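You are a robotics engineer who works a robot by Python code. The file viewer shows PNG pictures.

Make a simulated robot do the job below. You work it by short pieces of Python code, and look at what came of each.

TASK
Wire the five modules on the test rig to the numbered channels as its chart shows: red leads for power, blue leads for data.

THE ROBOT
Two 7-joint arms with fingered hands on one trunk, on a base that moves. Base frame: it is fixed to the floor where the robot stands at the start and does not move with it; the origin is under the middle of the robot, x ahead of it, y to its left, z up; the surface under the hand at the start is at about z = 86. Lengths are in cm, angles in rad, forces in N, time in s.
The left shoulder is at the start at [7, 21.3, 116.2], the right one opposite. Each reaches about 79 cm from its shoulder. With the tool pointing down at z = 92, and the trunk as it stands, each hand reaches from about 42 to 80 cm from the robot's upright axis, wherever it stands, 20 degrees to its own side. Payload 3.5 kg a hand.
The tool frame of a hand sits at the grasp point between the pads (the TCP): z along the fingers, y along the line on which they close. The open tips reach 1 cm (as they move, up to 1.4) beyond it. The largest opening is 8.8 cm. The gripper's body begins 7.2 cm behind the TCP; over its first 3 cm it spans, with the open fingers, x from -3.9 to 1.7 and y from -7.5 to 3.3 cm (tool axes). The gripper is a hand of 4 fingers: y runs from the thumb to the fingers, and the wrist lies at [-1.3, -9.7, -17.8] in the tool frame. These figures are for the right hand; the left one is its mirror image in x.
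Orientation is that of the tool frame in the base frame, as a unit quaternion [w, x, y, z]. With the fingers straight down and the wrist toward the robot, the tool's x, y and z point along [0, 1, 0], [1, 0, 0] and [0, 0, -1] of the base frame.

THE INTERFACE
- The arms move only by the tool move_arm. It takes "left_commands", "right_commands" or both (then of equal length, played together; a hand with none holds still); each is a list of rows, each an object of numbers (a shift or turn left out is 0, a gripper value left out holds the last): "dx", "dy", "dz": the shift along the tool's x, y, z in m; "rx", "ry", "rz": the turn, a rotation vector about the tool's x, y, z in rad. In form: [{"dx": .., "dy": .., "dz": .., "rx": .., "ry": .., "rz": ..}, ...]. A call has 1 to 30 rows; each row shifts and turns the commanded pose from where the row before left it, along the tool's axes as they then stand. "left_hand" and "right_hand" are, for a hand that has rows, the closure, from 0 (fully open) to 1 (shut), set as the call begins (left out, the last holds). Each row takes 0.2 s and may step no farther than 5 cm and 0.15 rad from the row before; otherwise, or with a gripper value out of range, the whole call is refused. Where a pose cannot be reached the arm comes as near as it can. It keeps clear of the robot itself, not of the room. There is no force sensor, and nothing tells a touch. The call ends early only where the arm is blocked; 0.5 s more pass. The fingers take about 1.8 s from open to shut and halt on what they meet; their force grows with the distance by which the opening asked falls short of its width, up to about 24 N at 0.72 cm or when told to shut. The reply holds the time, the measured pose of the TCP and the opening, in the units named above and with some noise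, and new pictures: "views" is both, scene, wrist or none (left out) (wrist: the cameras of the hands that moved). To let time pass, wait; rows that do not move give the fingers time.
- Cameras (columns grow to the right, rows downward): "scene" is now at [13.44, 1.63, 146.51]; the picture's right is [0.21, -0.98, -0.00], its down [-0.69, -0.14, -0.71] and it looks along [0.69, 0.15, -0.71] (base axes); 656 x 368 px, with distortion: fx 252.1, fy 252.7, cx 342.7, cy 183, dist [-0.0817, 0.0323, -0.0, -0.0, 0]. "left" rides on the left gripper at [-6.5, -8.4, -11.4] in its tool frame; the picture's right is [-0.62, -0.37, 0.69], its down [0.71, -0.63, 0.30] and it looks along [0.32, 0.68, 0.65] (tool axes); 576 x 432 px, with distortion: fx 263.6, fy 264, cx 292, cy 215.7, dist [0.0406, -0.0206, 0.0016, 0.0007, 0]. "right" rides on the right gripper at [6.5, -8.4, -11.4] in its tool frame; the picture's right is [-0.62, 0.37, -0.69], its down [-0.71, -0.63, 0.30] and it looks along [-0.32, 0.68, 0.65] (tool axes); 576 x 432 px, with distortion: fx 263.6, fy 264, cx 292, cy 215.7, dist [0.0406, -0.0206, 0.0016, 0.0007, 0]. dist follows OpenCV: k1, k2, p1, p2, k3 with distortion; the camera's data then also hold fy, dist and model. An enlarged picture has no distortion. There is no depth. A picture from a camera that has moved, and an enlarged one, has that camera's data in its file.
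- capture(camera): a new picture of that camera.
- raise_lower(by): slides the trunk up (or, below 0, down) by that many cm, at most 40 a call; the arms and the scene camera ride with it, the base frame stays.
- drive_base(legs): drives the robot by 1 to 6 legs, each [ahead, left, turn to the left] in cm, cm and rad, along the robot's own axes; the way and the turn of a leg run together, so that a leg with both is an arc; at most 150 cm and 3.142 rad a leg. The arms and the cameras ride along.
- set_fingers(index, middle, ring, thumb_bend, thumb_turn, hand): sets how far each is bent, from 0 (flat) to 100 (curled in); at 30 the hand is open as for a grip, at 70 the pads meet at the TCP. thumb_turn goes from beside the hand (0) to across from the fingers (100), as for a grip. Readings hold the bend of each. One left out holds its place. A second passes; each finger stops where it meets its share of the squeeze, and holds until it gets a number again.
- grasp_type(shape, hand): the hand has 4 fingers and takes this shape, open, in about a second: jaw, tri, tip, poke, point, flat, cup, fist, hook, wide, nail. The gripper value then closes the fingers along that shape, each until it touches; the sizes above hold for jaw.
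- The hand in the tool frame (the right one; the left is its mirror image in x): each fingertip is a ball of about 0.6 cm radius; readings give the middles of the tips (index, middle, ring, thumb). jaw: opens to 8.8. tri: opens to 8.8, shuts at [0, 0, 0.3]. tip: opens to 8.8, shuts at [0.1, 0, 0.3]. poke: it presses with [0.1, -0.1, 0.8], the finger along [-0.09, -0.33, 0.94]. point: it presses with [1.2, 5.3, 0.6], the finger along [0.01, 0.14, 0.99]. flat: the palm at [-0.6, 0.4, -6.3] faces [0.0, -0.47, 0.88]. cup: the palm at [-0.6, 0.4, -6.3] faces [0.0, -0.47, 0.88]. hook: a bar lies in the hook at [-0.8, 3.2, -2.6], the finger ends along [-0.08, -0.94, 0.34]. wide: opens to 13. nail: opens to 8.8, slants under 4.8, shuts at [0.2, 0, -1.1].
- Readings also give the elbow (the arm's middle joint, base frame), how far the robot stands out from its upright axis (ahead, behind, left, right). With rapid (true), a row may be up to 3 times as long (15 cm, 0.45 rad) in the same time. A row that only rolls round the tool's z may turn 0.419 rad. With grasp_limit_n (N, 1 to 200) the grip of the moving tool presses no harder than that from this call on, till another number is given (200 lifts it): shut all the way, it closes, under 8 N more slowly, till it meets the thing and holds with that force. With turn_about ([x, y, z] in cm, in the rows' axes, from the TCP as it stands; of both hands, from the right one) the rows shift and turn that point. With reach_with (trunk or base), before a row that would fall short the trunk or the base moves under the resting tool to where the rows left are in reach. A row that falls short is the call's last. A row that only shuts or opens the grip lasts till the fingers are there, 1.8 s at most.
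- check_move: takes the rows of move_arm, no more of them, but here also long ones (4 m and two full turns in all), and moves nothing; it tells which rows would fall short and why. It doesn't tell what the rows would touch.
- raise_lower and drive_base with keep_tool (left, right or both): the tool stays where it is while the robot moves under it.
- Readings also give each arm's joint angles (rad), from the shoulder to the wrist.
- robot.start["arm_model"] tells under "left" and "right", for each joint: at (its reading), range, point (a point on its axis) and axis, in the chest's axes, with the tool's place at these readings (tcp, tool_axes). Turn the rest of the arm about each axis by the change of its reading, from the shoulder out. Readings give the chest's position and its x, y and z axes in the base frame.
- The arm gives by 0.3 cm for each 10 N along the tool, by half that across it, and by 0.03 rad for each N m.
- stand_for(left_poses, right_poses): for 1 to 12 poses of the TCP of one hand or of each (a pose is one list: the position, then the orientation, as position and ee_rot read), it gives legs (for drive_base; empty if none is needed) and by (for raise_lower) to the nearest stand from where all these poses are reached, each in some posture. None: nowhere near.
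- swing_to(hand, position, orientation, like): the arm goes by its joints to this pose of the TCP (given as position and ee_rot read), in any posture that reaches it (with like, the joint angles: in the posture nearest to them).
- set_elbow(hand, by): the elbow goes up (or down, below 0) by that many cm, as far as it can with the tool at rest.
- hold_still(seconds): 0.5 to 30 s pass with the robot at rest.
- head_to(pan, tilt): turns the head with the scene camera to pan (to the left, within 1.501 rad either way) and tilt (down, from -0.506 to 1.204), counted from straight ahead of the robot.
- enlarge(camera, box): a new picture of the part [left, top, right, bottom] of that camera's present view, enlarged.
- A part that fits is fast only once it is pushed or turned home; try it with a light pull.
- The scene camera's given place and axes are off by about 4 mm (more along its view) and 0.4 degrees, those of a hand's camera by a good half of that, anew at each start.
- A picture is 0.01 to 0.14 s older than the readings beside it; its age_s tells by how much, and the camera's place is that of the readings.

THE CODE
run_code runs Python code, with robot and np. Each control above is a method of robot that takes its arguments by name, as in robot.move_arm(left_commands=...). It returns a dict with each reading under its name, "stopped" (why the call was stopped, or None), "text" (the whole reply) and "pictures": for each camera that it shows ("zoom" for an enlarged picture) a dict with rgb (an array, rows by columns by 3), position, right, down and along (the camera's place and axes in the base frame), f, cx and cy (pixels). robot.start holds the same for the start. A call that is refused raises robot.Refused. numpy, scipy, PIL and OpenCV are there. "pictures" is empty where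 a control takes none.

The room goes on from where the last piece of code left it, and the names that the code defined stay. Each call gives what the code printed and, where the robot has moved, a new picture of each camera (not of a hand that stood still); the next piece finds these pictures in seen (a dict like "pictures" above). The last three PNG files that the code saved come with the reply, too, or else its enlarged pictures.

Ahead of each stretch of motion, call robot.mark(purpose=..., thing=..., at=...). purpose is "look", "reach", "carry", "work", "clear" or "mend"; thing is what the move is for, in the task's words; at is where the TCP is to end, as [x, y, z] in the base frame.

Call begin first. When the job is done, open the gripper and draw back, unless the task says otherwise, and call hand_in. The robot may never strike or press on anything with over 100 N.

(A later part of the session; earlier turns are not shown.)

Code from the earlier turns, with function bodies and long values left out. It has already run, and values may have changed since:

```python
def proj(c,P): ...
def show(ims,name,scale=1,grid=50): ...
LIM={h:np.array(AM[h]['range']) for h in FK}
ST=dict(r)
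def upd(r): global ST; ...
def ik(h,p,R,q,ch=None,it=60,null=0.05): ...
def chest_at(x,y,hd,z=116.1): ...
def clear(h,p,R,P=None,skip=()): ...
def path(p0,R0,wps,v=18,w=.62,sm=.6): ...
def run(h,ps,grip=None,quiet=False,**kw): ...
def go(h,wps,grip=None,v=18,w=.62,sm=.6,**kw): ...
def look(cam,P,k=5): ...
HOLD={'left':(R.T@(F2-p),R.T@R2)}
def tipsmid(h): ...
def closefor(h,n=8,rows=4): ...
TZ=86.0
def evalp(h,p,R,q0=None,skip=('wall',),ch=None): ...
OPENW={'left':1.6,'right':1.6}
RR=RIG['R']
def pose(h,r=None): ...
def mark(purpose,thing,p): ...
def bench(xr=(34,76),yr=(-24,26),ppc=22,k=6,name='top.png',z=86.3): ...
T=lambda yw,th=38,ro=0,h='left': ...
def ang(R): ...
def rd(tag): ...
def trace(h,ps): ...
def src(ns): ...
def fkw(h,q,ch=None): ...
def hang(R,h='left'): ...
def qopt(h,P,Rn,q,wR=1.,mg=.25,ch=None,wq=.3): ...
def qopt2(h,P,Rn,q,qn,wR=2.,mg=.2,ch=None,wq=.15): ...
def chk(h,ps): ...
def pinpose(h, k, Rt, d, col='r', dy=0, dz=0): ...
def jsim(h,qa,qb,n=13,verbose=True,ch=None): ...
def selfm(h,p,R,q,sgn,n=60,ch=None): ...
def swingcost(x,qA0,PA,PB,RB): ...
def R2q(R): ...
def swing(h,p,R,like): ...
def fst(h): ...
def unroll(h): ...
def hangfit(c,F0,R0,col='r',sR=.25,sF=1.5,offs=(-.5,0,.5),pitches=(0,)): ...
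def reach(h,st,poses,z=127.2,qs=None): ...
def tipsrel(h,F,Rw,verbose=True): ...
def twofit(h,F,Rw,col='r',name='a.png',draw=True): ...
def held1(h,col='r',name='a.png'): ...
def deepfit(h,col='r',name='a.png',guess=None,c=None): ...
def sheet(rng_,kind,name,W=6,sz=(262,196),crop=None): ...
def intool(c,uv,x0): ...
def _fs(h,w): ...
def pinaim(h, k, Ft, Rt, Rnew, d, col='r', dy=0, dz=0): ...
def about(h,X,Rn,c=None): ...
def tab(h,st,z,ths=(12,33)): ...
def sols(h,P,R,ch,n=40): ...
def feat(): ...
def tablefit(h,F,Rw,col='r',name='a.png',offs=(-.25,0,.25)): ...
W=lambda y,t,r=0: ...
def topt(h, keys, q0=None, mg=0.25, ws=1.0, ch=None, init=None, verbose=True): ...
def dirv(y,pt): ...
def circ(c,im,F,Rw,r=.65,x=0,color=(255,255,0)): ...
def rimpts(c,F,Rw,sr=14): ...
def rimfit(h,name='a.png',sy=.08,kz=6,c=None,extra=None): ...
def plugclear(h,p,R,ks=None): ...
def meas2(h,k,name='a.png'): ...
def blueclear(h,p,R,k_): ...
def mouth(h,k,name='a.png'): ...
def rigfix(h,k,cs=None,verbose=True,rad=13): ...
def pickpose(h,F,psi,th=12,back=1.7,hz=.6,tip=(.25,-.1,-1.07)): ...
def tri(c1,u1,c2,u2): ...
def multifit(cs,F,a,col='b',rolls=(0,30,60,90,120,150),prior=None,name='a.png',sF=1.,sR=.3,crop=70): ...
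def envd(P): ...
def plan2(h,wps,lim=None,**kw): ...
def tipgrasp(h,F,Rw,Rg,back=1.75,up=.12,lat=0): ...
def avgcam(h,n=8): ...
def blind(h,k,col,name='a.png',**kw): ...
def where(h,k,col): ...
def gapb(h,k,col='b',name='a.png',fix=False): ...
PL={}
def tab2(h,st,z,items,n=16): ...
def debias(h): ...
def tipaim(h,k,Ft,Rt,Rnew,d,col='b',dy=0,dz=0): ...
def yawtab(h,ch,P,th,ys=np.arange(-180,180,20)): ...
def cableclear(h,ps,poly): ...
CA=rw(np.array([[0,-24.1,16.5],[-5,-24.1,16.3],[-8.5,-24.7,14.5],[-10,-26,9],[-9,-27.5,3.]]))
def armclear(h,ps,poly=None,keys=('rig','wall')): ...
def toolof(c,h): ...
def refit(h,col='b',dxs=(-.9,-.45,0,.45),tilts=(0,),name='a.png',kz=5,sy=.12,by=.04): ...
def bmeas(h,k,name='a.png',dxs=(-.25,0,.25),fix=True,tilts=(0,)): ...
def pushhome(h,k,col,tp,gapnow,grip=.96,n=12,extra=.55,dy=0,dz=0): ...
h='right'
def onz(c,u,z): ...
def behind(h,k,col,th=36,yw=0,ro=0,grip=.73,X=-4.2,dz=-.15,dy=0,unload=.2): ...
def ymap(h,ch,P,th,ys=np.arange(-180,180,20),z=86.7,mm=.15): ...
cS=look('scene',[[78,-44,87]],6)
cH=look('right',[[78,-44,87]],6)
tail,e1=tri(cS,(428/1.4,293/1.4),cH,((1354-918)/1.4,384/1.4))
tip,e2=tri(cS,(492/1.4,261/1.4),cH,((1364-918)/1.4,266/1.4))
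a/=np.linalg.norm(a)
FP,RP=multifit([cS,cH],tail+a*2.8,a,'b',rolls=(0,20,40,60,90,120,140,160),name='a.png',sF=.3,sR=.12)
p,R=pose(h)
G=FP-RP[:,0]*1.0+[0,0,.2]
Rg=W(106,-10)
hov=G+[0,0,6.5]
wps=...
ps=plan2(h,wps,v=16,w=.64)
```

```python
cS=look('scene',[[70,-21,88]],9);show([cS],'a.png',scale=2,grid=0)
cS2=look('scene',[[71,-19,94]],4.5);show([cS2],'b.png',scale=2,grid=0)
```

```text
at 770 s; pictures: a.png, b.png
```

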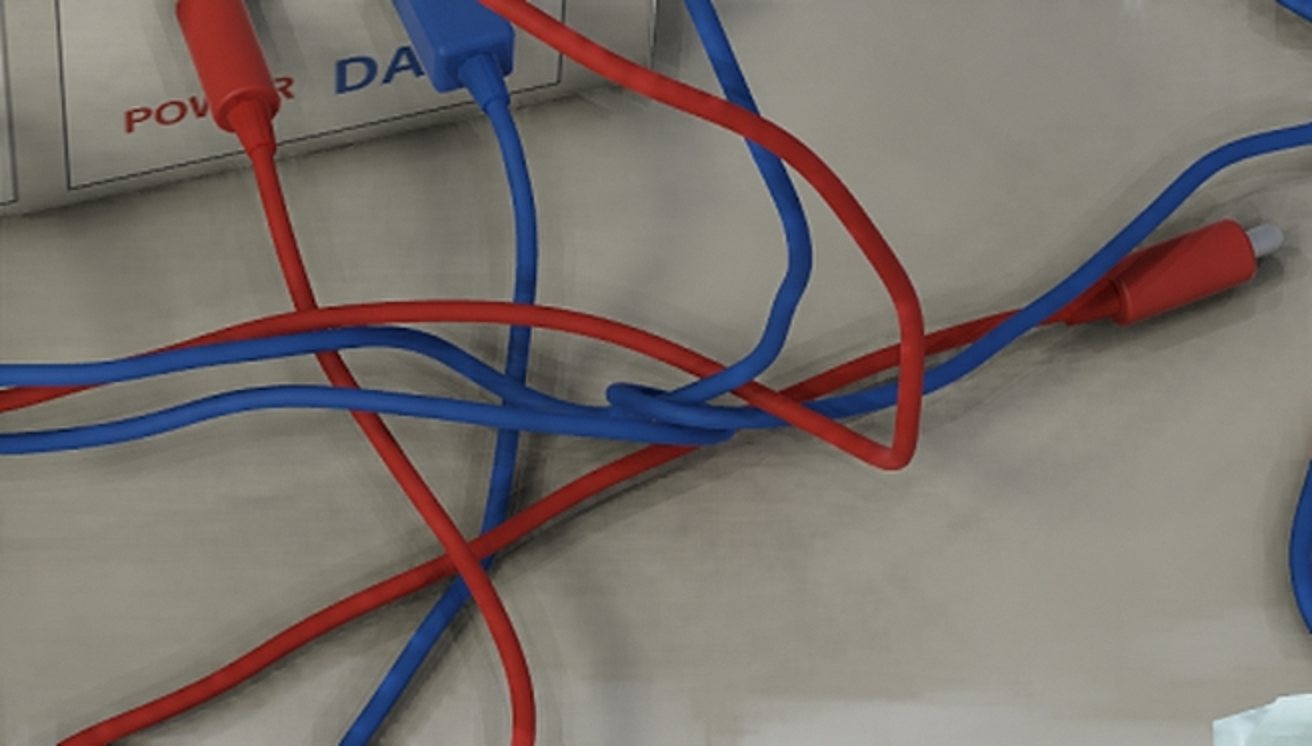

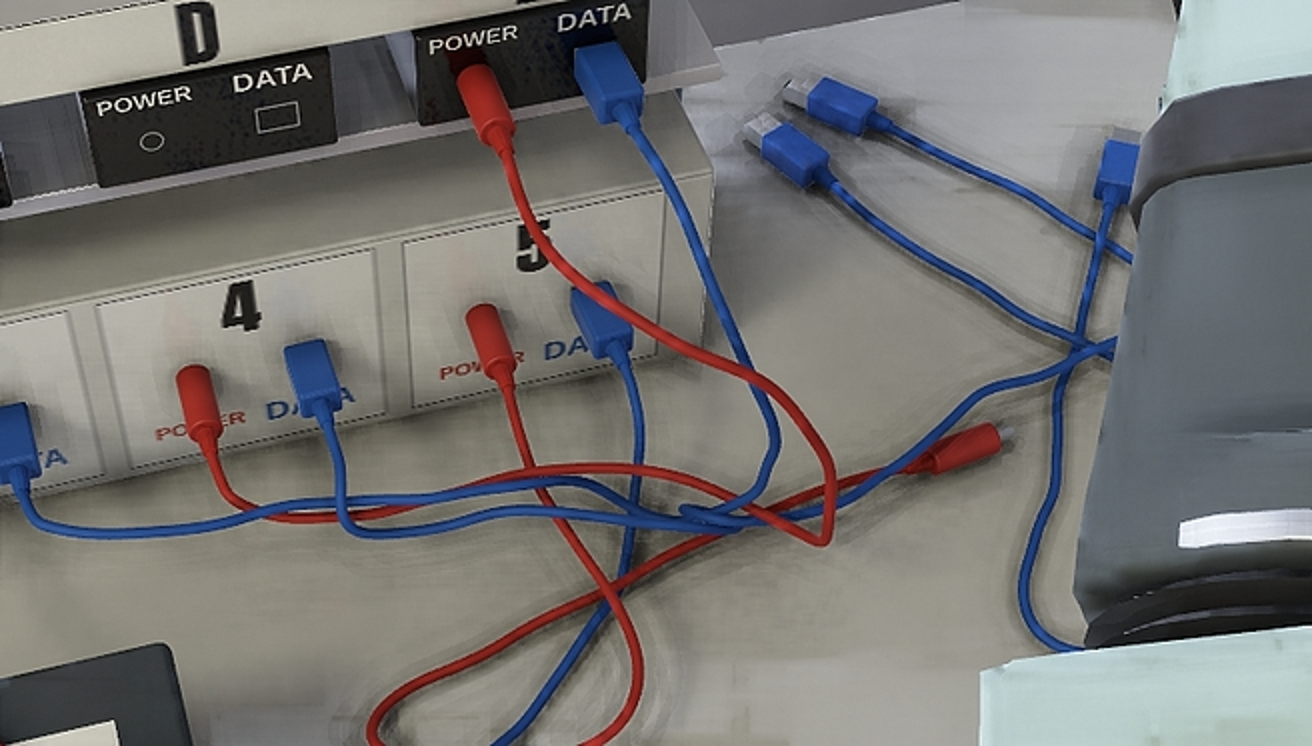

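```python
CR5=np.array([[74,-14.4,102.6],[70.5,-15.5,101.5],[67.5,-19,99],[65,-22,95.5],[64.5,-22.8,90.5],[68,-20,88.5]])
print(proj(cS2,CR5).round(0)*2)
q0=np.array([1.941,1.151,-.951,1.159,-.794,.181,-.432])
def simfrom(h,p,R,q,wps,**kw):
    ps=path(p,R,wps,**kw);o=[];worst={}
    for p_,R_ in ps:
        q,e,P=ik(h,p_,R_,q,it=25,null=.1);m=np.minimum(q-LIM[h][:,0],LIM[h][:,1]-q);o.append('%.2f/%d%s'%(m.min(),m.argmin(),'!' if e>.2 else ''))
        for k_,v in clear(h,p_,R_,P).items(): worst[k_]=min(worst.get(k_,99),v[0])
    print(' '.join(o),q.round(2),worst);return ps,q
for yaw,th,P in ((-60,0,(53,-21)),(-60,20,(53,-21)),(-80,10,(53.5,-20)),(-40,-10,(52,-24))):
    wps=[(G+[0,0,4],Rg),((70,-39,93),W(60,-5)),((60,-33,93),W(0,th*.5)),((P[0],P[1]-2,91),W(yaw+5,th)),((*P,87),W(yaw,th))]
    print(yaw,th);ps,q=simfrom(h,G,Rg,q0,wps,v=14,w=.62);print(cableclear(h,ps,CR5),cableclear(h,ps,CA))
```

```text
[[506. 154.]
 [558. 248.]
 [682. 352.]
 [782. 468.]
 [796. 566.]
 [690. 536.]]
-60 0
0.67/4 0.64/4 0.61/4 0.65/4 0.73/4 0.82/4 0.81/3 0.73/3 0.66/3 0.61/3 0.55/3 0.51/3 0.48/3 0.45/3 0.42/3 0.41/3 0.39/3 0.38/3 0.39/3 0.40/3 0.41/3 0.42/3 0.43/3 0.44/3 0.45/3 0.47/6 0.40/6 0.37/6 0.38/6 [ 2.14  0.64 -0.28  1.96  0.38 -0.65  2.62] {'rig': 8.9, 'board': 34.3, 'table': 1.1, 'wall': 5.9, 'box': 12.0}
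(0.6, 36, 28) (2.7, 36, 28)
-60 20
0.67/4 0.64/4 0.61/4 0.65/4 0.72/4 0.80/4 0.82/3 0.74/3 0.68/3 0.62/3 0.56/3 0.50/3 0.46/3 0.41/3 0.38/3 0.35/3 0.32/3 0.29/3 0.27/3 0.27/3 0.28/3 0.29/3 0.30/3 0.32/3 0.34/3 0.24/6 0.14/6 0.09/6 0.08/6 0.09/6 [ 2.02  0.53 -0.06  1.99  0.65 -0.53  2.91] {'rig': 10.5, 'board': 28.4, 'table': 1.0, 'wall': 5.9, 'box': 8.1}
(3.0, 36, 29) (5.1, 36, 21)
-80 10
0.67/4 0.64/4 0.61/4 0.65/4 0.73/4 0.81/4 0.81/3 0.73/3 0.66/3 0.60/3 0.55/3 0.50/3 0.46/3 0.42/3 0.39/3 0.37/3 0.35/3 0.33/3 0.34/3 0.35/3 0.37/3 0.40/3 0.42/3 0.44/3 0.47/3 0.42/6 0.32/6 0.22/6 0.14/6 0.09/6 0.09/6 0.11/6 [ 2.14  0.83 -0.05  1.86  0.68 -0.7   2.89] {'rig': 9.3, 'board': 33.0, 'table': 1.1, 'wall': 5.9, 'box': 10.6}
(2.2, 36, 31) (3.8, 36, 22)
-40 -10
0.67/4 0.63/4 0.61/4 0.65/4 0.73/4 0.82/4 0.80/3 0.73/3 0.66/3 0.60/3 0.56/3 0.52/3 0.49/3 0.47/3 0.46/3 0.45/3 0.44/3 0.44/3 0.43/3 0.43/3 0.42/3 0.42/3 0.43/3 0.47/3 0.50/3 0.51/3 [ 2.09  0.53 -0.46  2.01  0.21 -0.58  2.24] {'rig': 8.2, 'board': 35.0, 'table': 1.1, 'wall': 5.9, 'box': 14.9}
(-0.3, 36, 25) (2.1, 36, 25)
at 770 s; pictures: none, as the robot has not moved
```

```python
cH=look(h,[FP-RP[:,0]*1.2],5)
FP,RP=multifit([cH,cS_old] if 'cS_old' in globals() else [cH],FP,RP[:,0],'b',rolls=(0,),name='a.png',sF=.15,sR=.1)
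tipsrel(h,FP,RP)
G=FP-RP[:,0]*1.1+[0,0,.12];Rg=W(109,-8);pg=G-Rg@np.array([0,-.05,.3]);p,R=pose(h)
ps=plan2(h,[(pg+[0,0,2.5],Rg,4),(pg,Rg,3.2)],v=4,sm=.4)
mark('reach','free plug of the blue lead from channel 4',pg)
run(h,ps+[ps[-1]],grip=.70,grasp_limit_n=10);fst(h)
cH=look(h,[FP-RP[:,0]*1.2],4);FP,RP=multifit([cH],FP,RP[:,0],'b',rolls=(0,),name='b.png',sF=.15,sR=.1);tipsrel(h,FP,RP);show([cH],'c.png',scale=1.4,grid=0)
```

```text
130 [ 77.57 -44.88  87.  ] yaw -70 pitch -4 roll -2
 tips vs plug [[-1.26, 4.75, 6.25], [-2.09, -4.73, 6.27]] mid [-1.67  0.01  6.26]
sim rows 11 err 0.00 margin 0.63 q [ 2.07  1.23 -0.96  1.1  -0.8   0.06 -0.53] elbow [ 54. -32. 125.] {'rig': (16.8, 36, 0), 'board': (49.9, 54, 1), 'table': (1.6, 43, 10), 'wall': (4.6, 49, 5), 'box': (33.7, 54, 10)} 
check: every row is in reach 
t 777.2 right [ 77.26 -44.    87.54] err [ 0.04 -0.2   0.03] [-0.1  0.2  0.1] open 2.7 q [ 2.26  1.27 -1.02  1.12 -0.72 -0.   -0.63] chest z 123.22
 open 2.7 tips [[-0.03, 1.97, 0.39], [0.04, -1.95, 0.19]] dist 3.93 bend [57.0, 93.0, 95.0, 57.0, 100.0] t 777.2
  93 [ 77.55 -44.82  87.13] yaw -69 pitch -4 roll -1
 tips vs plug [[-0.73, 1.99, -0.02], [-0.95, -1.93, 0.16]] mid [-0.84  0.03  0.07]
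at 777 s; pictures: scene, right, a.png, b.png, c.png
```

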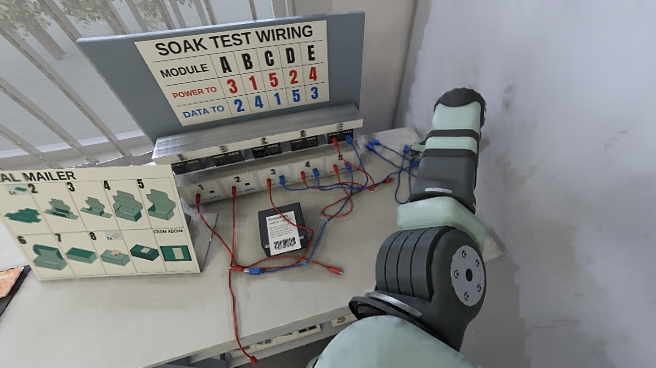

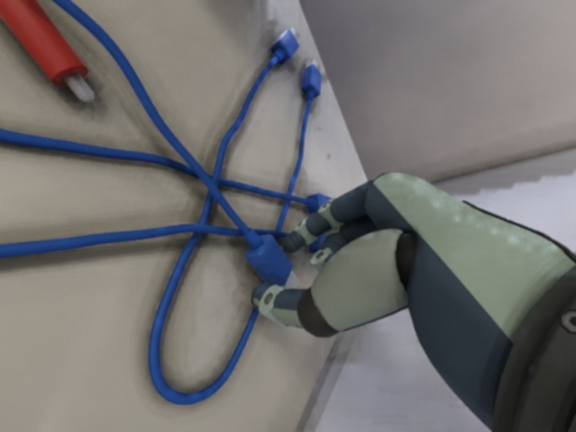

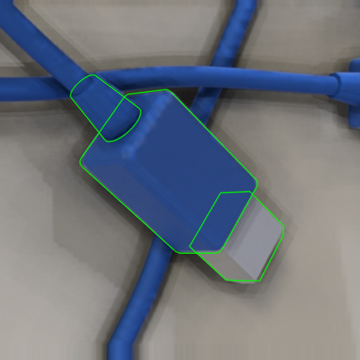

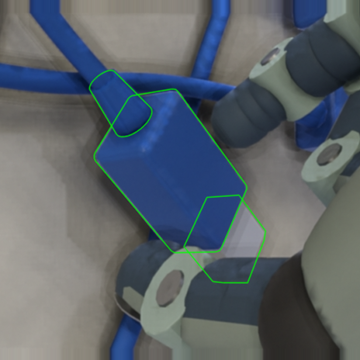

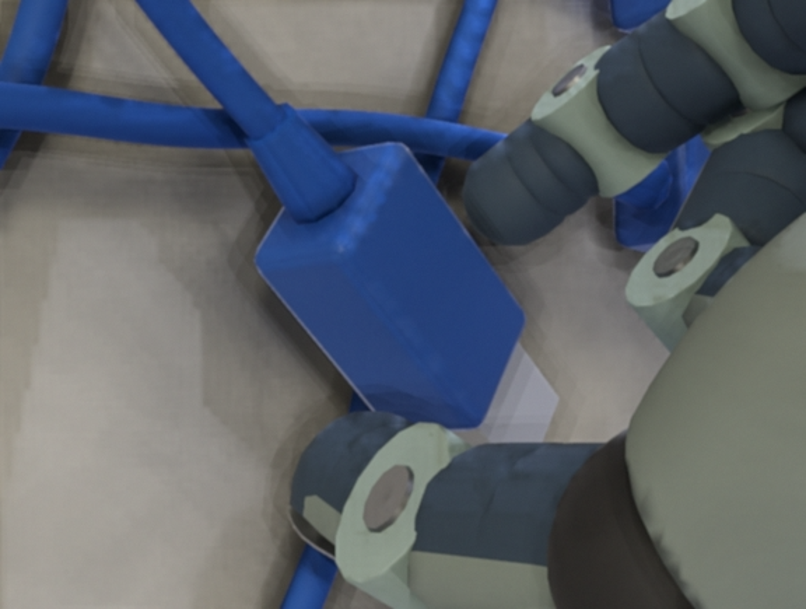

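```python
p,R=pose(h);q=p-RP[:,0]*.42+[0,0,-.03]
run(h,path(p,R,[(q,R)],v=2,sm=.2),quiet=True)
closefor(h,7,5);fst(h);p,R=pose(h)
cH=look(h,[FP-RP[:,0]*1.2],4);FP,RP=multifit([cH],FP,RP[:,0],'b',rolls=(0,),name='b.png',sF=.15,sR=.1);tipsrel(h,FP,RP)
HOLD[h]=(R.T@(FP-p),R.T@RP)
mark('carry','free plug of the blue lead from channel 4: lay it aside, off the spare leads',[52,-21,87])
go(h,[(p+[-.2,.2,1.5],R,4),(p+[-1,.6,4],R,6)],sm=.3);fst(h)
cH2=look(h,[tipsmid(h)],3);show([cH,cH2],'a.png',scale=1.3,grid=0)
```

```text
t 780.9 open 1.01 [ 0.03  1.04  0.27  0.06 -1.31  0.32]
 open 1.01 tips [[0.03, 1.04, 0.27], [0.06, -1.31, 0.32]] dist 2.35 bend [65.0, 100.0, 100.0, 64.0, 100.0] t 780.9
  78 [ 77.41 -44.87  86.99] yaw -67 pitch -5 roll 2
 tips vs plug [[-1.32, 1.21, 0.24], [-1.49, -1.13, 0.19]] mid [-1.4   0.04  0.21]
t 782.4 right [ 76.1  -42.77  91.64] err [0.05 0.17 0.02] [0. 0. 0.] open 1.01 q [ 2.33  1.11 -1.23  1.3  -0.84  0.08 -0.58] chest z 123.22
 open 1.01 tips [[0.03, 1.04, 0.27], [0.06, -1.31, 0.32]] dist 2.35 bend [65.0, 100.0, 100.0, 64.0, 100.0] t 782.4
at 782 s; pictures: scene, right, b.png, a.png
```

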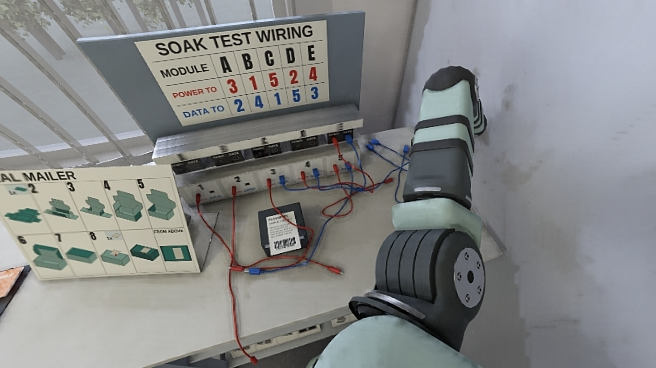

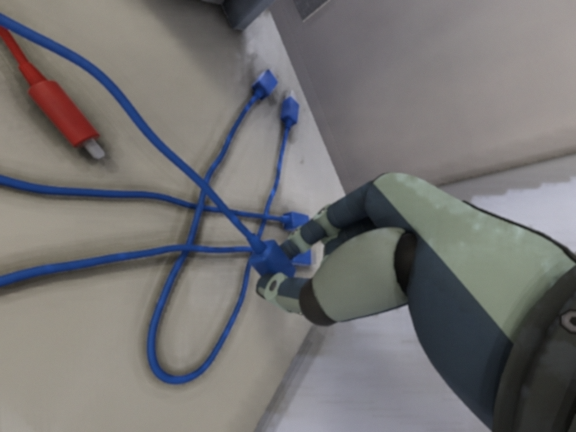

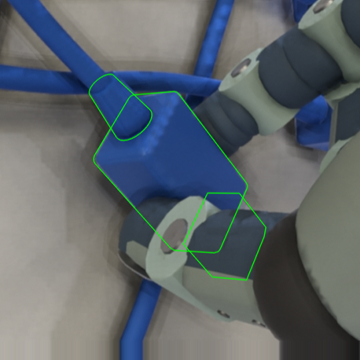

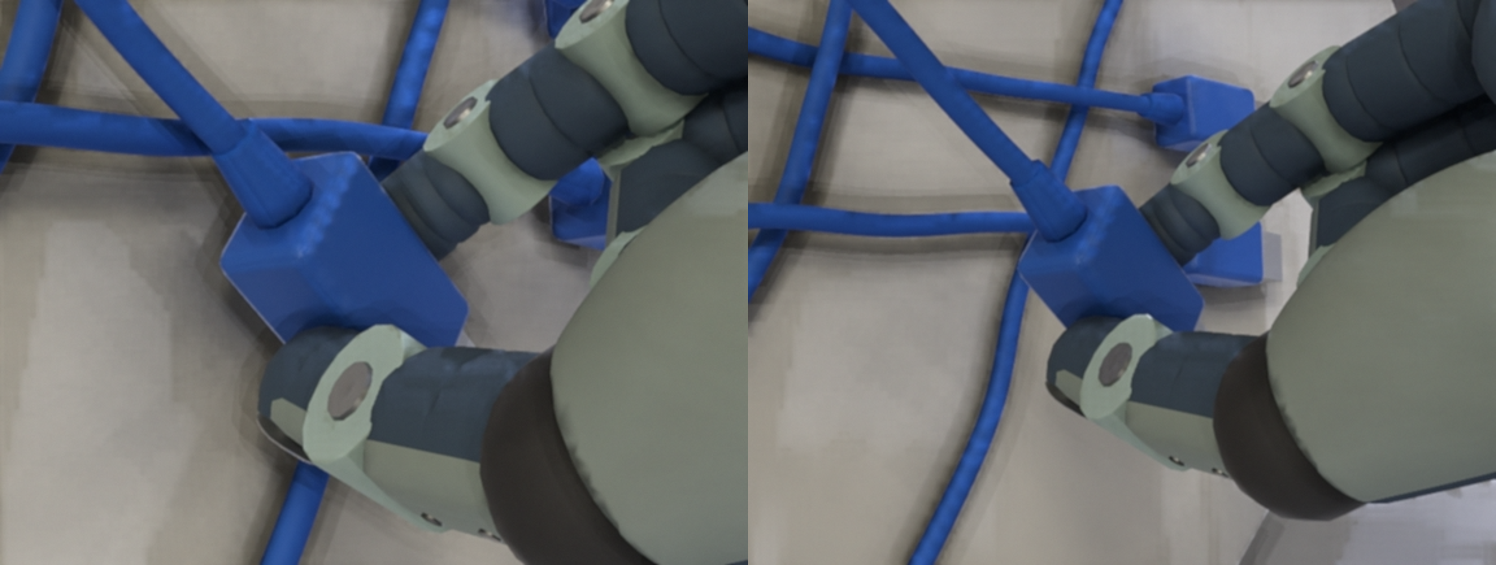

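```python
p,R=pose(h);Re=W(-56,2);f,Q=HOLD[h];cen=f-Q[:,0]*1.4;pe=np.array([52,-21.5,TZ+.72])-Re@cen;print(pe,ang(Re@Q))
wps=[((73,-41.3,95),W(102,-8)),((65.5,-40.5,95.5),W(78,-6)),((57,-35.5,94.5),W(42,-4)),((52.5,-28,91.5),W(-5,-2)),(pe+[.2,-1.2,2],W(-46,1),8),(pe,Re,3.5)]
ps=plan2(h,wps,v=14,w=.6);trace(h,ps);print(cableclear(h,ps,CR5));assert plan2.ok
mark('carry','free plug of the blue lead from channel 4: lay it aside, off the spare leads',pe)
run(h,ps);fst(h)
cH=look(h,[tipsmid(h)],3);show([cH],'a.png',scale=1.4,grid=0)
```

```text
[ 51.795 -21.514  87.222] yaw 122.0 pitch -14.4 roll 3.0
sim rows 30 err 0.00 margin 0.11 q [ 2.1   0.48 -0.38  2.04  0.21 -0.58  2.68] elbow [ 55. -11. 134.] {'rig': (12.6, 36, 23), 'board': (29.7, 53, 16), 'table': (1.3, 43, 29), 'wall': (5.8, 49, 0), 'box': (11.9, 18, 28)} 
check: every row is in reach 
0.62/4 0.60/4 0.59/4 0.60/4 0.63/4 0.59/3 0.49/3 0.40/3 0.32/3 0.24/3 0.18/3 0.14/3 0.11/3 0.11/3 0.11/3 0.12/3 0.13/3 0.15/3 0.17/3 0.21/3 0.25/3 0.28/3 0.32/3 0.36/3 0.39/3 0.40/6 0.36/6 0.33/6 0.31/6 0.32/6
(1.6, 36, 29)
t 788.6 right [ 51.57 -21.67  87.21] err [-0.23 -0.16 -0.01] [-0.   0.1 -0.3] open 1.01 q [ 2.09  0.44 -0.43  2.06  0.12 -0.56  2.7 ] chest z 123.06
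 open 1.01 tips [[0.03, 1.04, 0.27], [0.15, -1.36, 0.3]] dist 2.40 bend [65.0, 100.0, 100.0, 65.0, 100.0] t 788.6
at 789 s; pictures: scene, right, a.png
```

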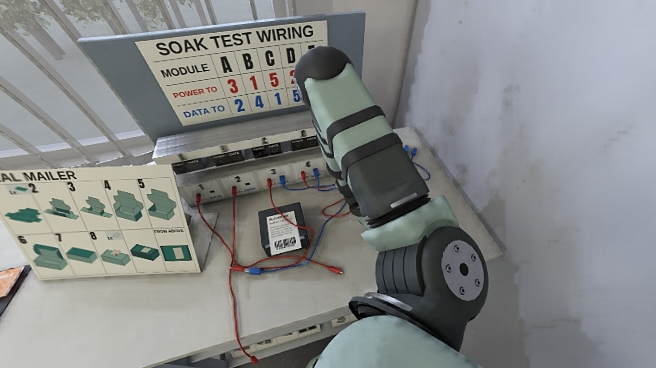

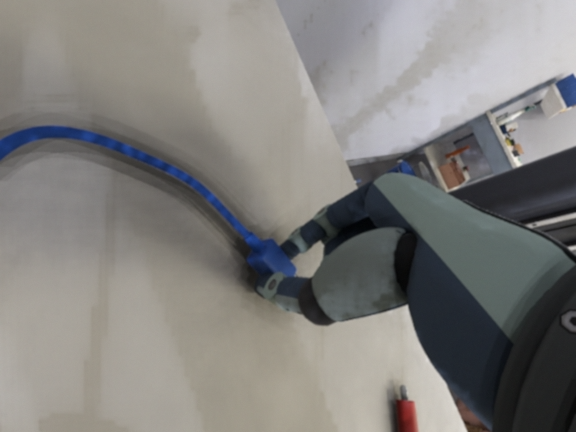

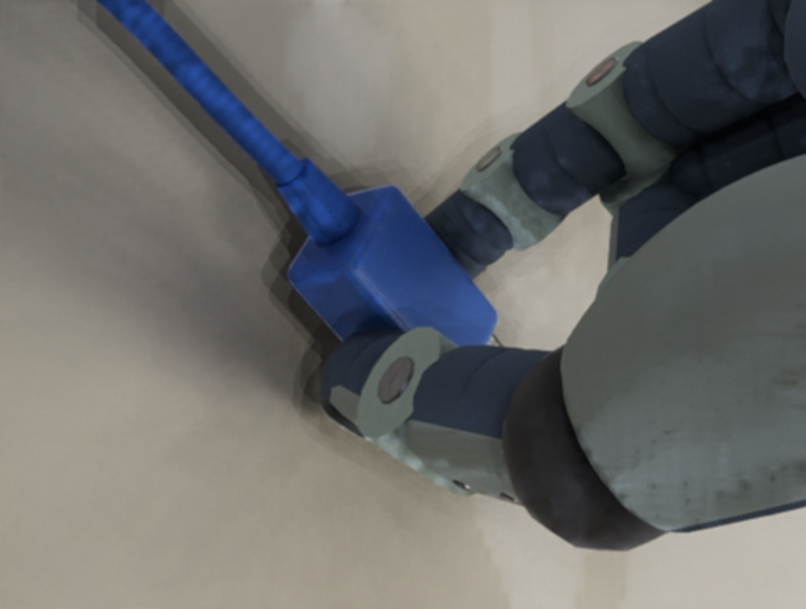

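```python
p,R=pose(h);FB,RBb=PL['B4b'];Rg=W(-22,32);pg=tipgrasp(h,FB,RBb,Rg,back=1.5,up=.12);hov=pg-Rg[:,2]*4.5;OPENW[h]=2.7
wps=[(p+[0,-.3,2.8],R,7),((57,-31,94),W(-48,14)),((69,-40,94),W(-33,27)),(hov,Rg)]
ps=plan2(h,wps,v=18,w=.62);trace(h,ps);armclear(h,ps);print(cableclear(h,ps,CR5),evalp(h,pg,Rg,skip=()))
```

```text
sim rows 17 err 0.00 margin 0.32 q [ 1.77  0.81 -0.58  1.13  0.39 -0.32  1.95] elbow [ 58. -19. 124.] {'rig': (3.9, 49, 16), 'board': (33.0, 51, 0), 'table': (1.4, 43, 0), 'wall': (5.2, 41, 16), 'box': (12.0, 18, 0)} 
check: every row is in reach 
0.32/6 0.34/6 0.36/6 0.40/6 0.41/3 0.42/3 0.45/3 0.50/3 0.57/3 0.65/3 0.73/3 0.84/3 0.92/6 0.97/6 1.02/6 1.04/6 1.06/6
arm axis to ('rig', 'wall') cable: 19/41 19/41 19/41 19/40 19/39 18/37 18/35 17/34 15/32 14/30 13/29 12/27 10/26 10/24 9/23 8/22 8/22
(1.8, 36, 0) (np.float64(0.003930069442599688), 0.8053438947094733, {'rig': (4.0, 49), 'board': (39.6, 53), 'table': (0.8, 46), 'wall': (4.1, 41), 'box': (23.4, 52)}, array([ 1.43 ,  0.805, -0.603,  0.848,  0.135, -0.48 ,  2.197]))
at 789 s; pictures: scene
```

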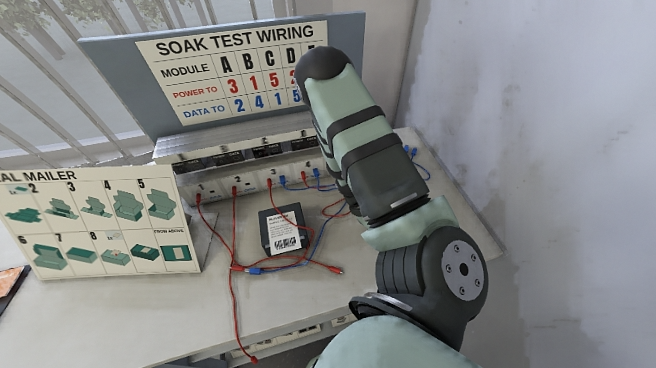

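```python
Rg=W(-19,31);pg=tipgrasp(h,FB,RBb,Rg,back=1.5,up=.12);hov=pg+[-1.2,.3,3.8]
wps=[(p+[0,-.3,2.8],R,7),((57,-31.5,94),W(-48,14)),((69,-41,94),W(-31,26)),(hov,Rg)]
ps=plan2(h,wps,v=18,w=.62);armclear(h,ps,CA);armclear(h,ps,CR5);print(cableclear(h,ps,CA));assert plan2.ok
mark('clear','free plug of the blue lead from channel 4',wps[0][0])
run(h,[(p,R)]*2,grip=.70,grasp_limit_n=10,quiet=True)
mark('reach','plug of the upper spare blue lead',hov)
run(h,ps);fst(h)
FB,RBb=tablefit(h,FB,RBb,'b',name='a.png',offs=(-.4,0,.4))
```

```text
sim rows 17 err 0.00 margin 0.32 q [ 1.75  0.84 -0.59  1.08  0.34 -0.32  1.9 ] elbow [ 58. -20. 124.] {'rig': (4.2, 49, 16), 'board': (33.0, 51, 0), 'table': (1.4, 43, 0), 'wall': (4.3, 41, 16), 'box': (12.0, 18, 0)} 
check: every row is in reach 
arm axis to ('rig', 'wall') cable: 19/41/13 19/41/13 19/41/14 19/40/14 19/38/14 18/36/14 18/35/14 17/33/13 16/31/13 14/29/12 13/28/12 12/26/12 11/24/13 10/23/12 9/21/12 9/21/12 8/21/12
arm axis to ('rig', 'wall') cable: 19/41/12 19/41/12 19/41/13 19/40/13 19/38/13 18/36/13 18/35/14 17/33/13 16/31/13 14/29/13 13/28/14 12/26/14 11/24/14 10/23/14 9/21/14 9/21/15 8/21/15
(4.2, 36, 0)
t 795.5 right [ 82.17 -46.09  90.78] err [-0.01 -0.1   0.07] [-0.3  0.1  0.3] open 2.48 q [ 1.69  0.76 -0.74  1.13  0.15 -0.34  2.08] chest z 123.25
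 open 2.48 tips [[-0.02, 1.85, 0.39], [0.02, -2.0, 0.33]] dist 3.85 bend [57.0, 93.0, 95.0, 59.0, 100.0] t 795.5
 fit 109 [ 84.54 -46.42  86.63] yaw -40.8 pitch -0.8 roll 0.2
 tips vs plug [[-1.51, -2.84, 3.77], [-2.54, 0.87, 3.85]] mid [-2.03 -0.99  3.81]
at 796 s; pictures: scene, right, a.png
```

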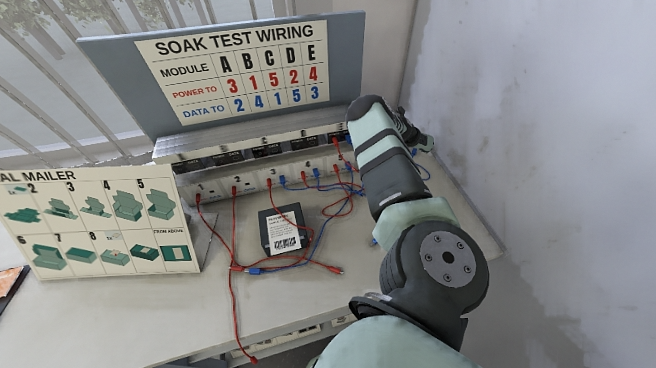

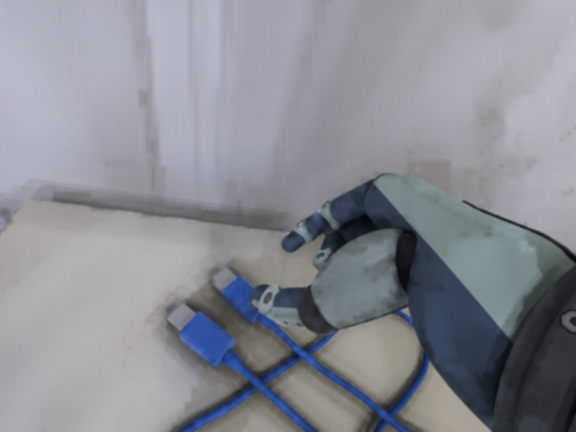

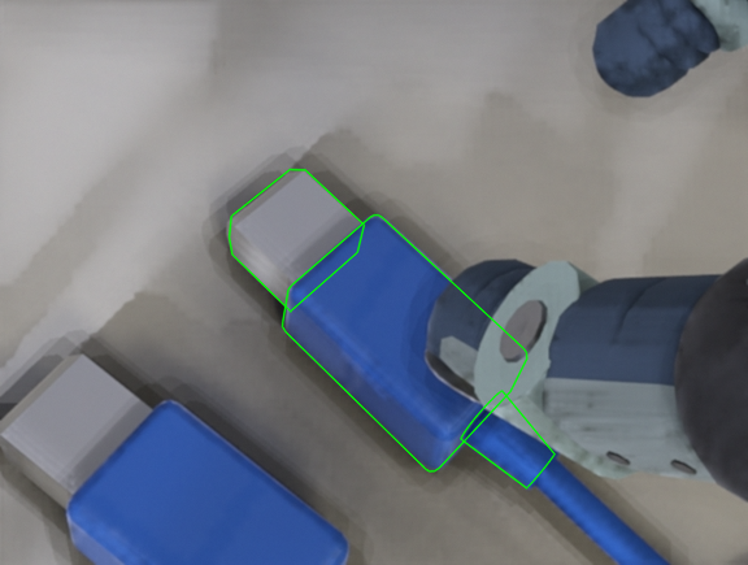

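```python
p,R=pose(h);Rg=W(-31,30,4);G=FB-RBb[:,0]*1.5+[0,0,.15]-RBb[:,1]*.05;pg=G-Rg@np.array([0,-.08,.33]);OPENW[h]=2.2
ps=plan2(h,[(pg+[0,0,2.2],Rg,4),(pg+[0,0,1.0],Rg,3)],v=4,sm=.4);armclear(h,ps,CA);print(evalp(h,pg,Rg,skip=()));assert plan2.ok
run(h,ps+[ps[-1]],grip=.74,grasp_limit_n=10);fst(h)
FB,RBb=tablefit(h,FB,RBb,'b',name='a.png',offs=(-.2,0,.2))
```

```text
sim rows 7 err 0.00 margin 0.73 q [ 1.5   0.88 -0.43  0.77  0.33 -0.63  2.07] elbow [ 58. -21. 119.] {'rig': (2.4, 49, 6), 'board': (39.3, 53, 0), 'table': (1.9, 46, 6), 'wall': (4.5, 41, 0), 'box': (24.8, 51, 6)} 
check: every row is in reach 
arm axis to ('rig', 'wall') cable: 9/21/12 8/21/12 7/21/12 7/21/11 7/21/11 7/21/11 7/21/11
(np.float64(0.0011421775811638491), 0.7107637640947504, {'rig': (2.9, 49), 'board': (40.9, 53), 'table': (0.9, 46), 'wall': (5.3, 41), 'box': (24.3, 51)}, array([ 1.441,  0.855, -0.495,  0.746,  0.199, -0.656,  2.201]))
t 797.2 right [ 83.09 -45.53  88.13] err [-0.    0.07  0.05] [ 0.1 -0.1  0. ] open 2.22 q [ 1.51  0.84 -0.56  0.81  0.18 -0.64  2.21] chest z 123.25
 open 2.22 tips [[0.09, 1.78, 0.41], [0.03, -1.91, 0.24]] dist 3.69 bend [59.0, 93.0, 95.0, 60.0, 100.0] t 797.2
 fit 113 [ 84.55 -46.46  86.58] yaw -40.4 pitch -1.3 roll 0.8
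 tips vs plug [[-1.36, -1.72, 1.2], [-1.74, 1.95, 1.32]] mid [-1.55  0.11  1.26]
at 797 s; pictures: scene, right, a.png
```

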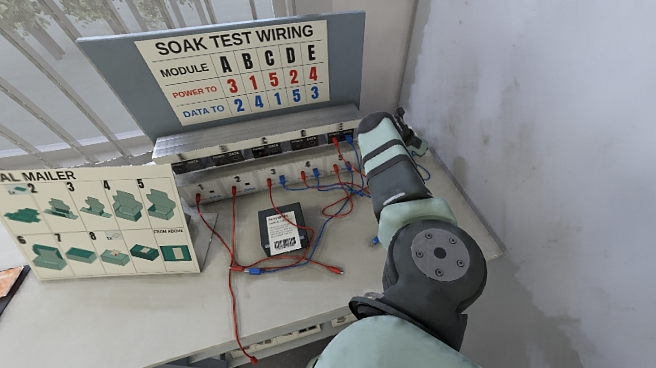

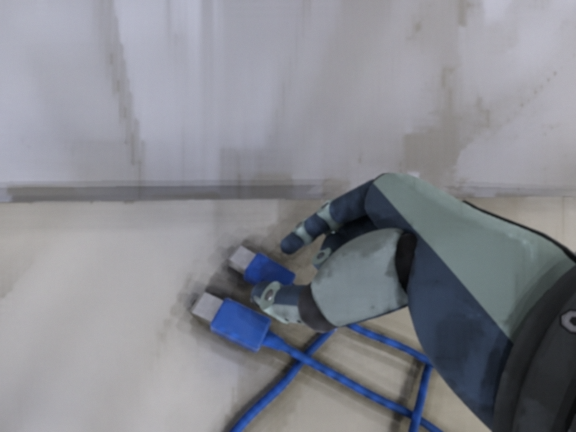

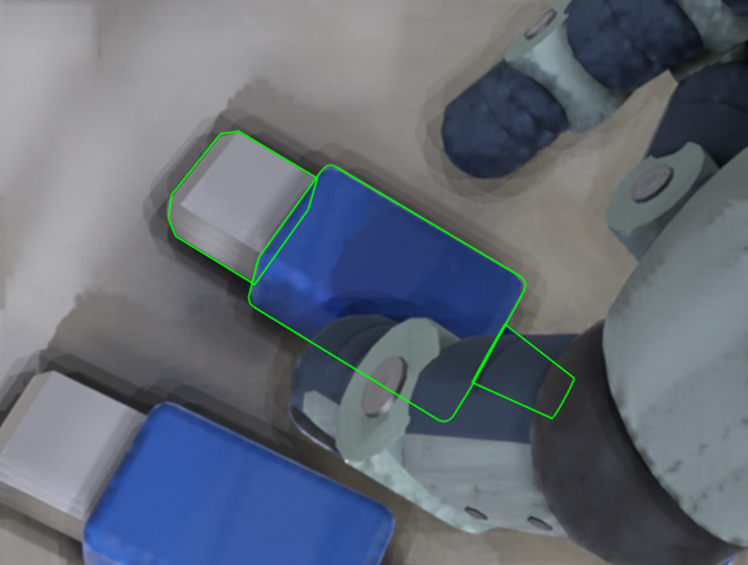

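```python
p,R=pose(h);q=p-RBb[:,1]*.27+[0,0,-1.1]
run(h,path(p,R,[(q,R)],v=2.2,sm=.3)+[(q,R)]);tipsrel(h,FB,RBb)
closefor(h,7,5);fst(h);p,R=pose(h)
FB,RBb=tablefit(h,FB,RBb,'b',name='b.png',offs=(-.2,0,.2));HOLD[h]=(R.T@(FB-p),R.T@RBb)
mark('carry','plug of the upper spare blue lead: lay it within the left hand\'s reach',[58,-43,87])
go(h,[(p+[-.3,0,1.5],R,4),(p+[-1.5,0,4],R,6)],sm=.3);fst(h)
cH2=look(h,[tipsmid(h)],3);show([cH2],'a.png',scale=1.3,grid=0)
```

```text
t 798.6 right [ 82.96 -45.9   87.03] err [ 0.02 -0.15  0.  ] [-0.2  0.4 -0.2] open 2.12 q [ 1.46  0.85 -0.53  0.78  0.18 -0.64  2.22] chest z 123.25
 tips vs plug [[-1.38, -1.97, 0.17], [-1.61, 1.5, 0.25]] mid [-1.49 -0.24  0.21]
t 800.5 open 1.37 [-0.07  1.11  0.34  0.02 -1.11  0.19]
 open 1.37 tips [[-0.07, 1.11, 0.34], [0.02, -1.11, 0.19]] dist 2.23 bend [65.0, 100.0, 100.0, 64.0, 100.0] t 800.5
 fit 114 [ 84.43 -47.03  86.64] yaw -36.9 pitch -1.5 roll 3.7
 tips vs plug [[-1.86, -0.93, 0.01], [-1.86, 1.29, 0.19]] mid [-1.86  0.18  0.1 ]
t 802.0 right [ 81.46 -45.83  90.92] err [ 0.14  0.05 -0.12] [ 0.2 -0.1 -0.1] open 1.17 q [ 1.7   0.79 -0.71  1.04  0.16 -0.54  2.2 ] chest z 123.14
 open 1.17 tips [[0.06, 1.17, 0.37], [0.0, -1.33, 0.1]] dist 2.52 bend [63.0, 98.0, 100.0, 64.0, 100.0] t 802.0
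at 802 s; pictures: scene, right, b.png, a.png
```

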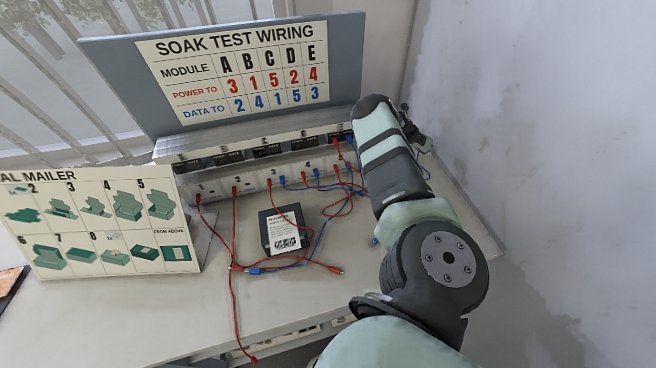

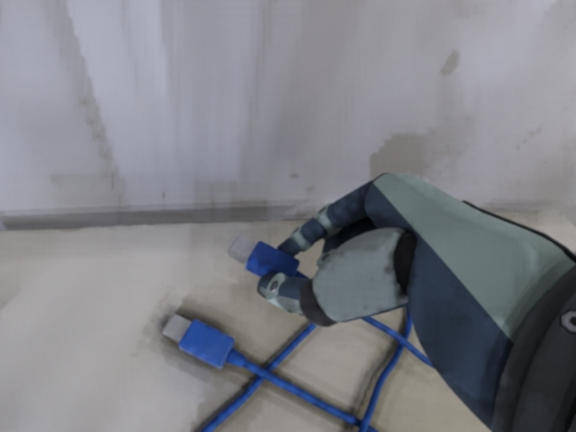

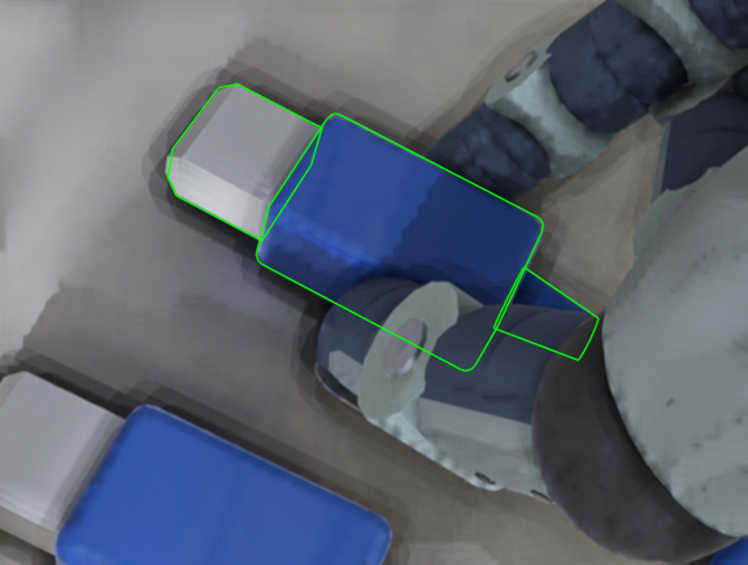

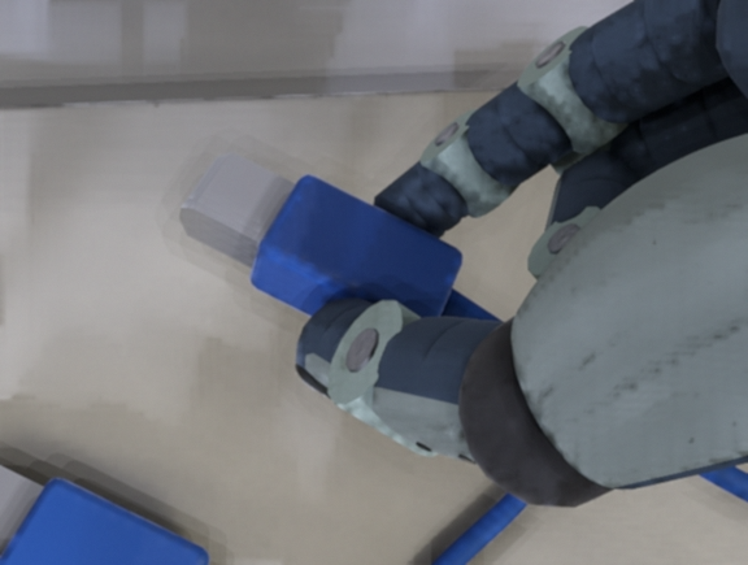

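```python
F2,R2=refit(h,'b',name='a.png',dxs=(-.2,0,.2),tilts=(0,-15,15));f,Q=HOLD[h];print(hang(pose(h)[1],h),ang(R2))
p,R=pose(h);q0=np.array(ST[h+'_joint angles'])
for yaw,th,P in ((-100,25,(46,-46)),(-85,28,(47,-46)),(-115,15,(46,-46))):
    wps=[((72,-46,94),W(-35,28,3)),((60,-46,94),W(yaw*.6,th)),((P[0]+1.5,P[1],90),W(yaw+6,th)),((*P,87),W(yaw,th))]
    print(yaw,th);ps,q=simfrom(h,p,R,q0,wps,v=14,w=.62)
for hd in (-.75,-1.0):
  chL=chest_at(8.2,-12.5,hd,120);print('L',hd,ymap('left',chL,(46,-46),33),'|',ymap('left',chL,(52,-21.5),33))
```

```text
refit [133, 133, 133, 132] [1.37 0.01 1.41] tilt 31.6 yaw -0.7 yaw -35.9 pitch -1.3 roll 3.6 [[-1.67, -1.14, 0.19], [-1.83, 1.36, 0.41]]
yaw -31 th 30 roll -4 yaw -35.9 pitch -1.3 roll 3.6
-100 25
0.83/6 0.86/6 0.88/6 0.89/6 0.89/6 0.85/6 0.80/6 0.75/6 0.70/6 0.64/6 0.56/6 0.49/6 0.42/6 0.35/6 0.29/6 0.27/6 0.27/6 [ 2.44  1.14 -0.88  1.76  0.61 -0.59  2.73] {'rig': 3.9, 'board': 40.1, 'table': 1.0, 'wall': 5.0, 'box': 26.9}
-85 28
0.83/6 0.86/6 0.88/6 0.89/6 0.89/6 0.87/0 0.82/3 0.75/3 0.68/3 0.63/3 0.59/6 0.52/6 0.45/6 0.38/6 0.34/6 0.32/6 0.33/6 [ 2.28  1.07 -0.72  1.87  0.64 -0.38  2.68] {'rig': 3.9, 'board': 40.1, 'table': 1.0, 'wall': 5.2, 'box': 26.9}
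-115 15
0.83/6 0.86/6 0.88/6 0.89/6 0.89/6 0.86/0 0.82/0 0.78/0 0.73/0 0.69/0 0.64/0 0.58/0 0.52/0 0.44/0 0.36/0 0.29/0 0.26/6 0.21/6 0.20/6 [ 2.69  1.18 -1.21  1.65  0.35 -0.84  2.81] {'rig': 3.9, 'board': 40.1, 'table': 1.1, 'wall': 0.8, 'box': 26.9}
L -0.75 -180(0.9) -160(0.9) -140(0.7) -120(0.6) -100(0.6) -80(0.3) 140(0.4) 160(0.7) | -180(0.7) -160(0.6) -140(0.4) -120(0.2) -20(0.2) 0(0.2) 20(0.2) 40(0.2) 80(0.3) 100(0.6) 120(0.8) 140(1.0) 160(0.9)
L -1.0 -180(0.9) -160(0.7) -140(0.5) -120(0.4) -100(0.4) -80(0.2) 120(0.6) 140(0.9) 160(1.1) | -180(0.6) -160(0.5) -140(0.3) 60(0.2) 80(0.6) 100(0.7) 120(0.9) 140(0.8) 160(0.7)
at 802 s; pictures: a.png
```

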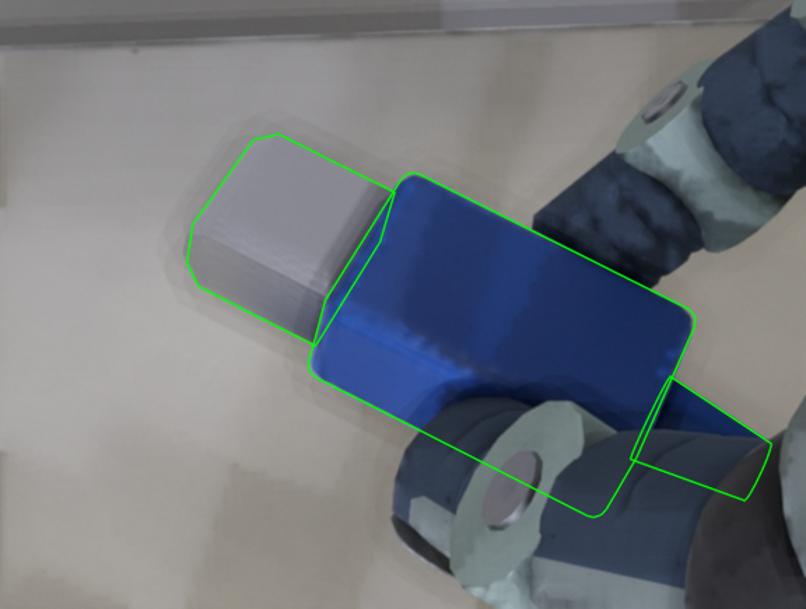

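```python
Re=W(-98,27,0);cen=f-Q[:,0]*1.4;pe=np.array([45.5,-46,TZ+.68])-Re@cen;print(pe,ang(Re@Q))
wps=[((72,-46.5,94.5),W(-35,28,3)),((60,-47,94.5),W(-58,27)),(pe+[2,0,3],W(-91,27),14),(pe,Re,4)]
ps=plan2(h,wps,v=16,w=.62);armclear(h,ps);assert plan2.ok
mark('carry','plug of the upper spare blue lead: lay it within the left hand\'s reach',pe)
run(h,ps);fst(h)
cH=look(h,[tipsmid(h)],3);show([cH],'a.png',scale=1.4,grid=0)
```

```text
[ 45.589 -45.545  87.206] yaw -103.1 pitch -4.6 roll -0.4
sim rows 20 err 0.00 margin 0.25 q [ 2.43  1.13 -0.83  1.81  0.66 -0.54  2.75] elbow [ 54. -31. 130.] {'rig': (3.9, 49, 0), 'board': (40.1, 53, 0), 'table': (1.2, 43, 19), 'wall': (5.2, 41, 0), 'box': (26.9, 51, 0)} 
check: every row is in reach 
arm axis to ('rig', 'wall') cable: 8/21 9/21 10/21 12/21 14/21 15/21 16/21 17/21 18/21 19/21 19/21 20/20 21/20 22/19 22/19 22/19 23/19 23/18 23/18 23/18
t 806.2 right [ 45.56 -45.43  87.27] err [-0.03  0.11  0.06] [-0.2  0.1 -0.2] open 1.13 q [ 2.15  1.   -0.82  1.83  0.31 -0.58  2.88] chest z 123.34
 open 1.13 tips [[0.06, 1.17, 0.37], [-0.02, -1.27, 0.34]] dist 2.44 bend [63.0, 98.0, 99.0, 65.0, 100.0] t 806.2
at 806 s; pictures: scene, right, a.png
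```

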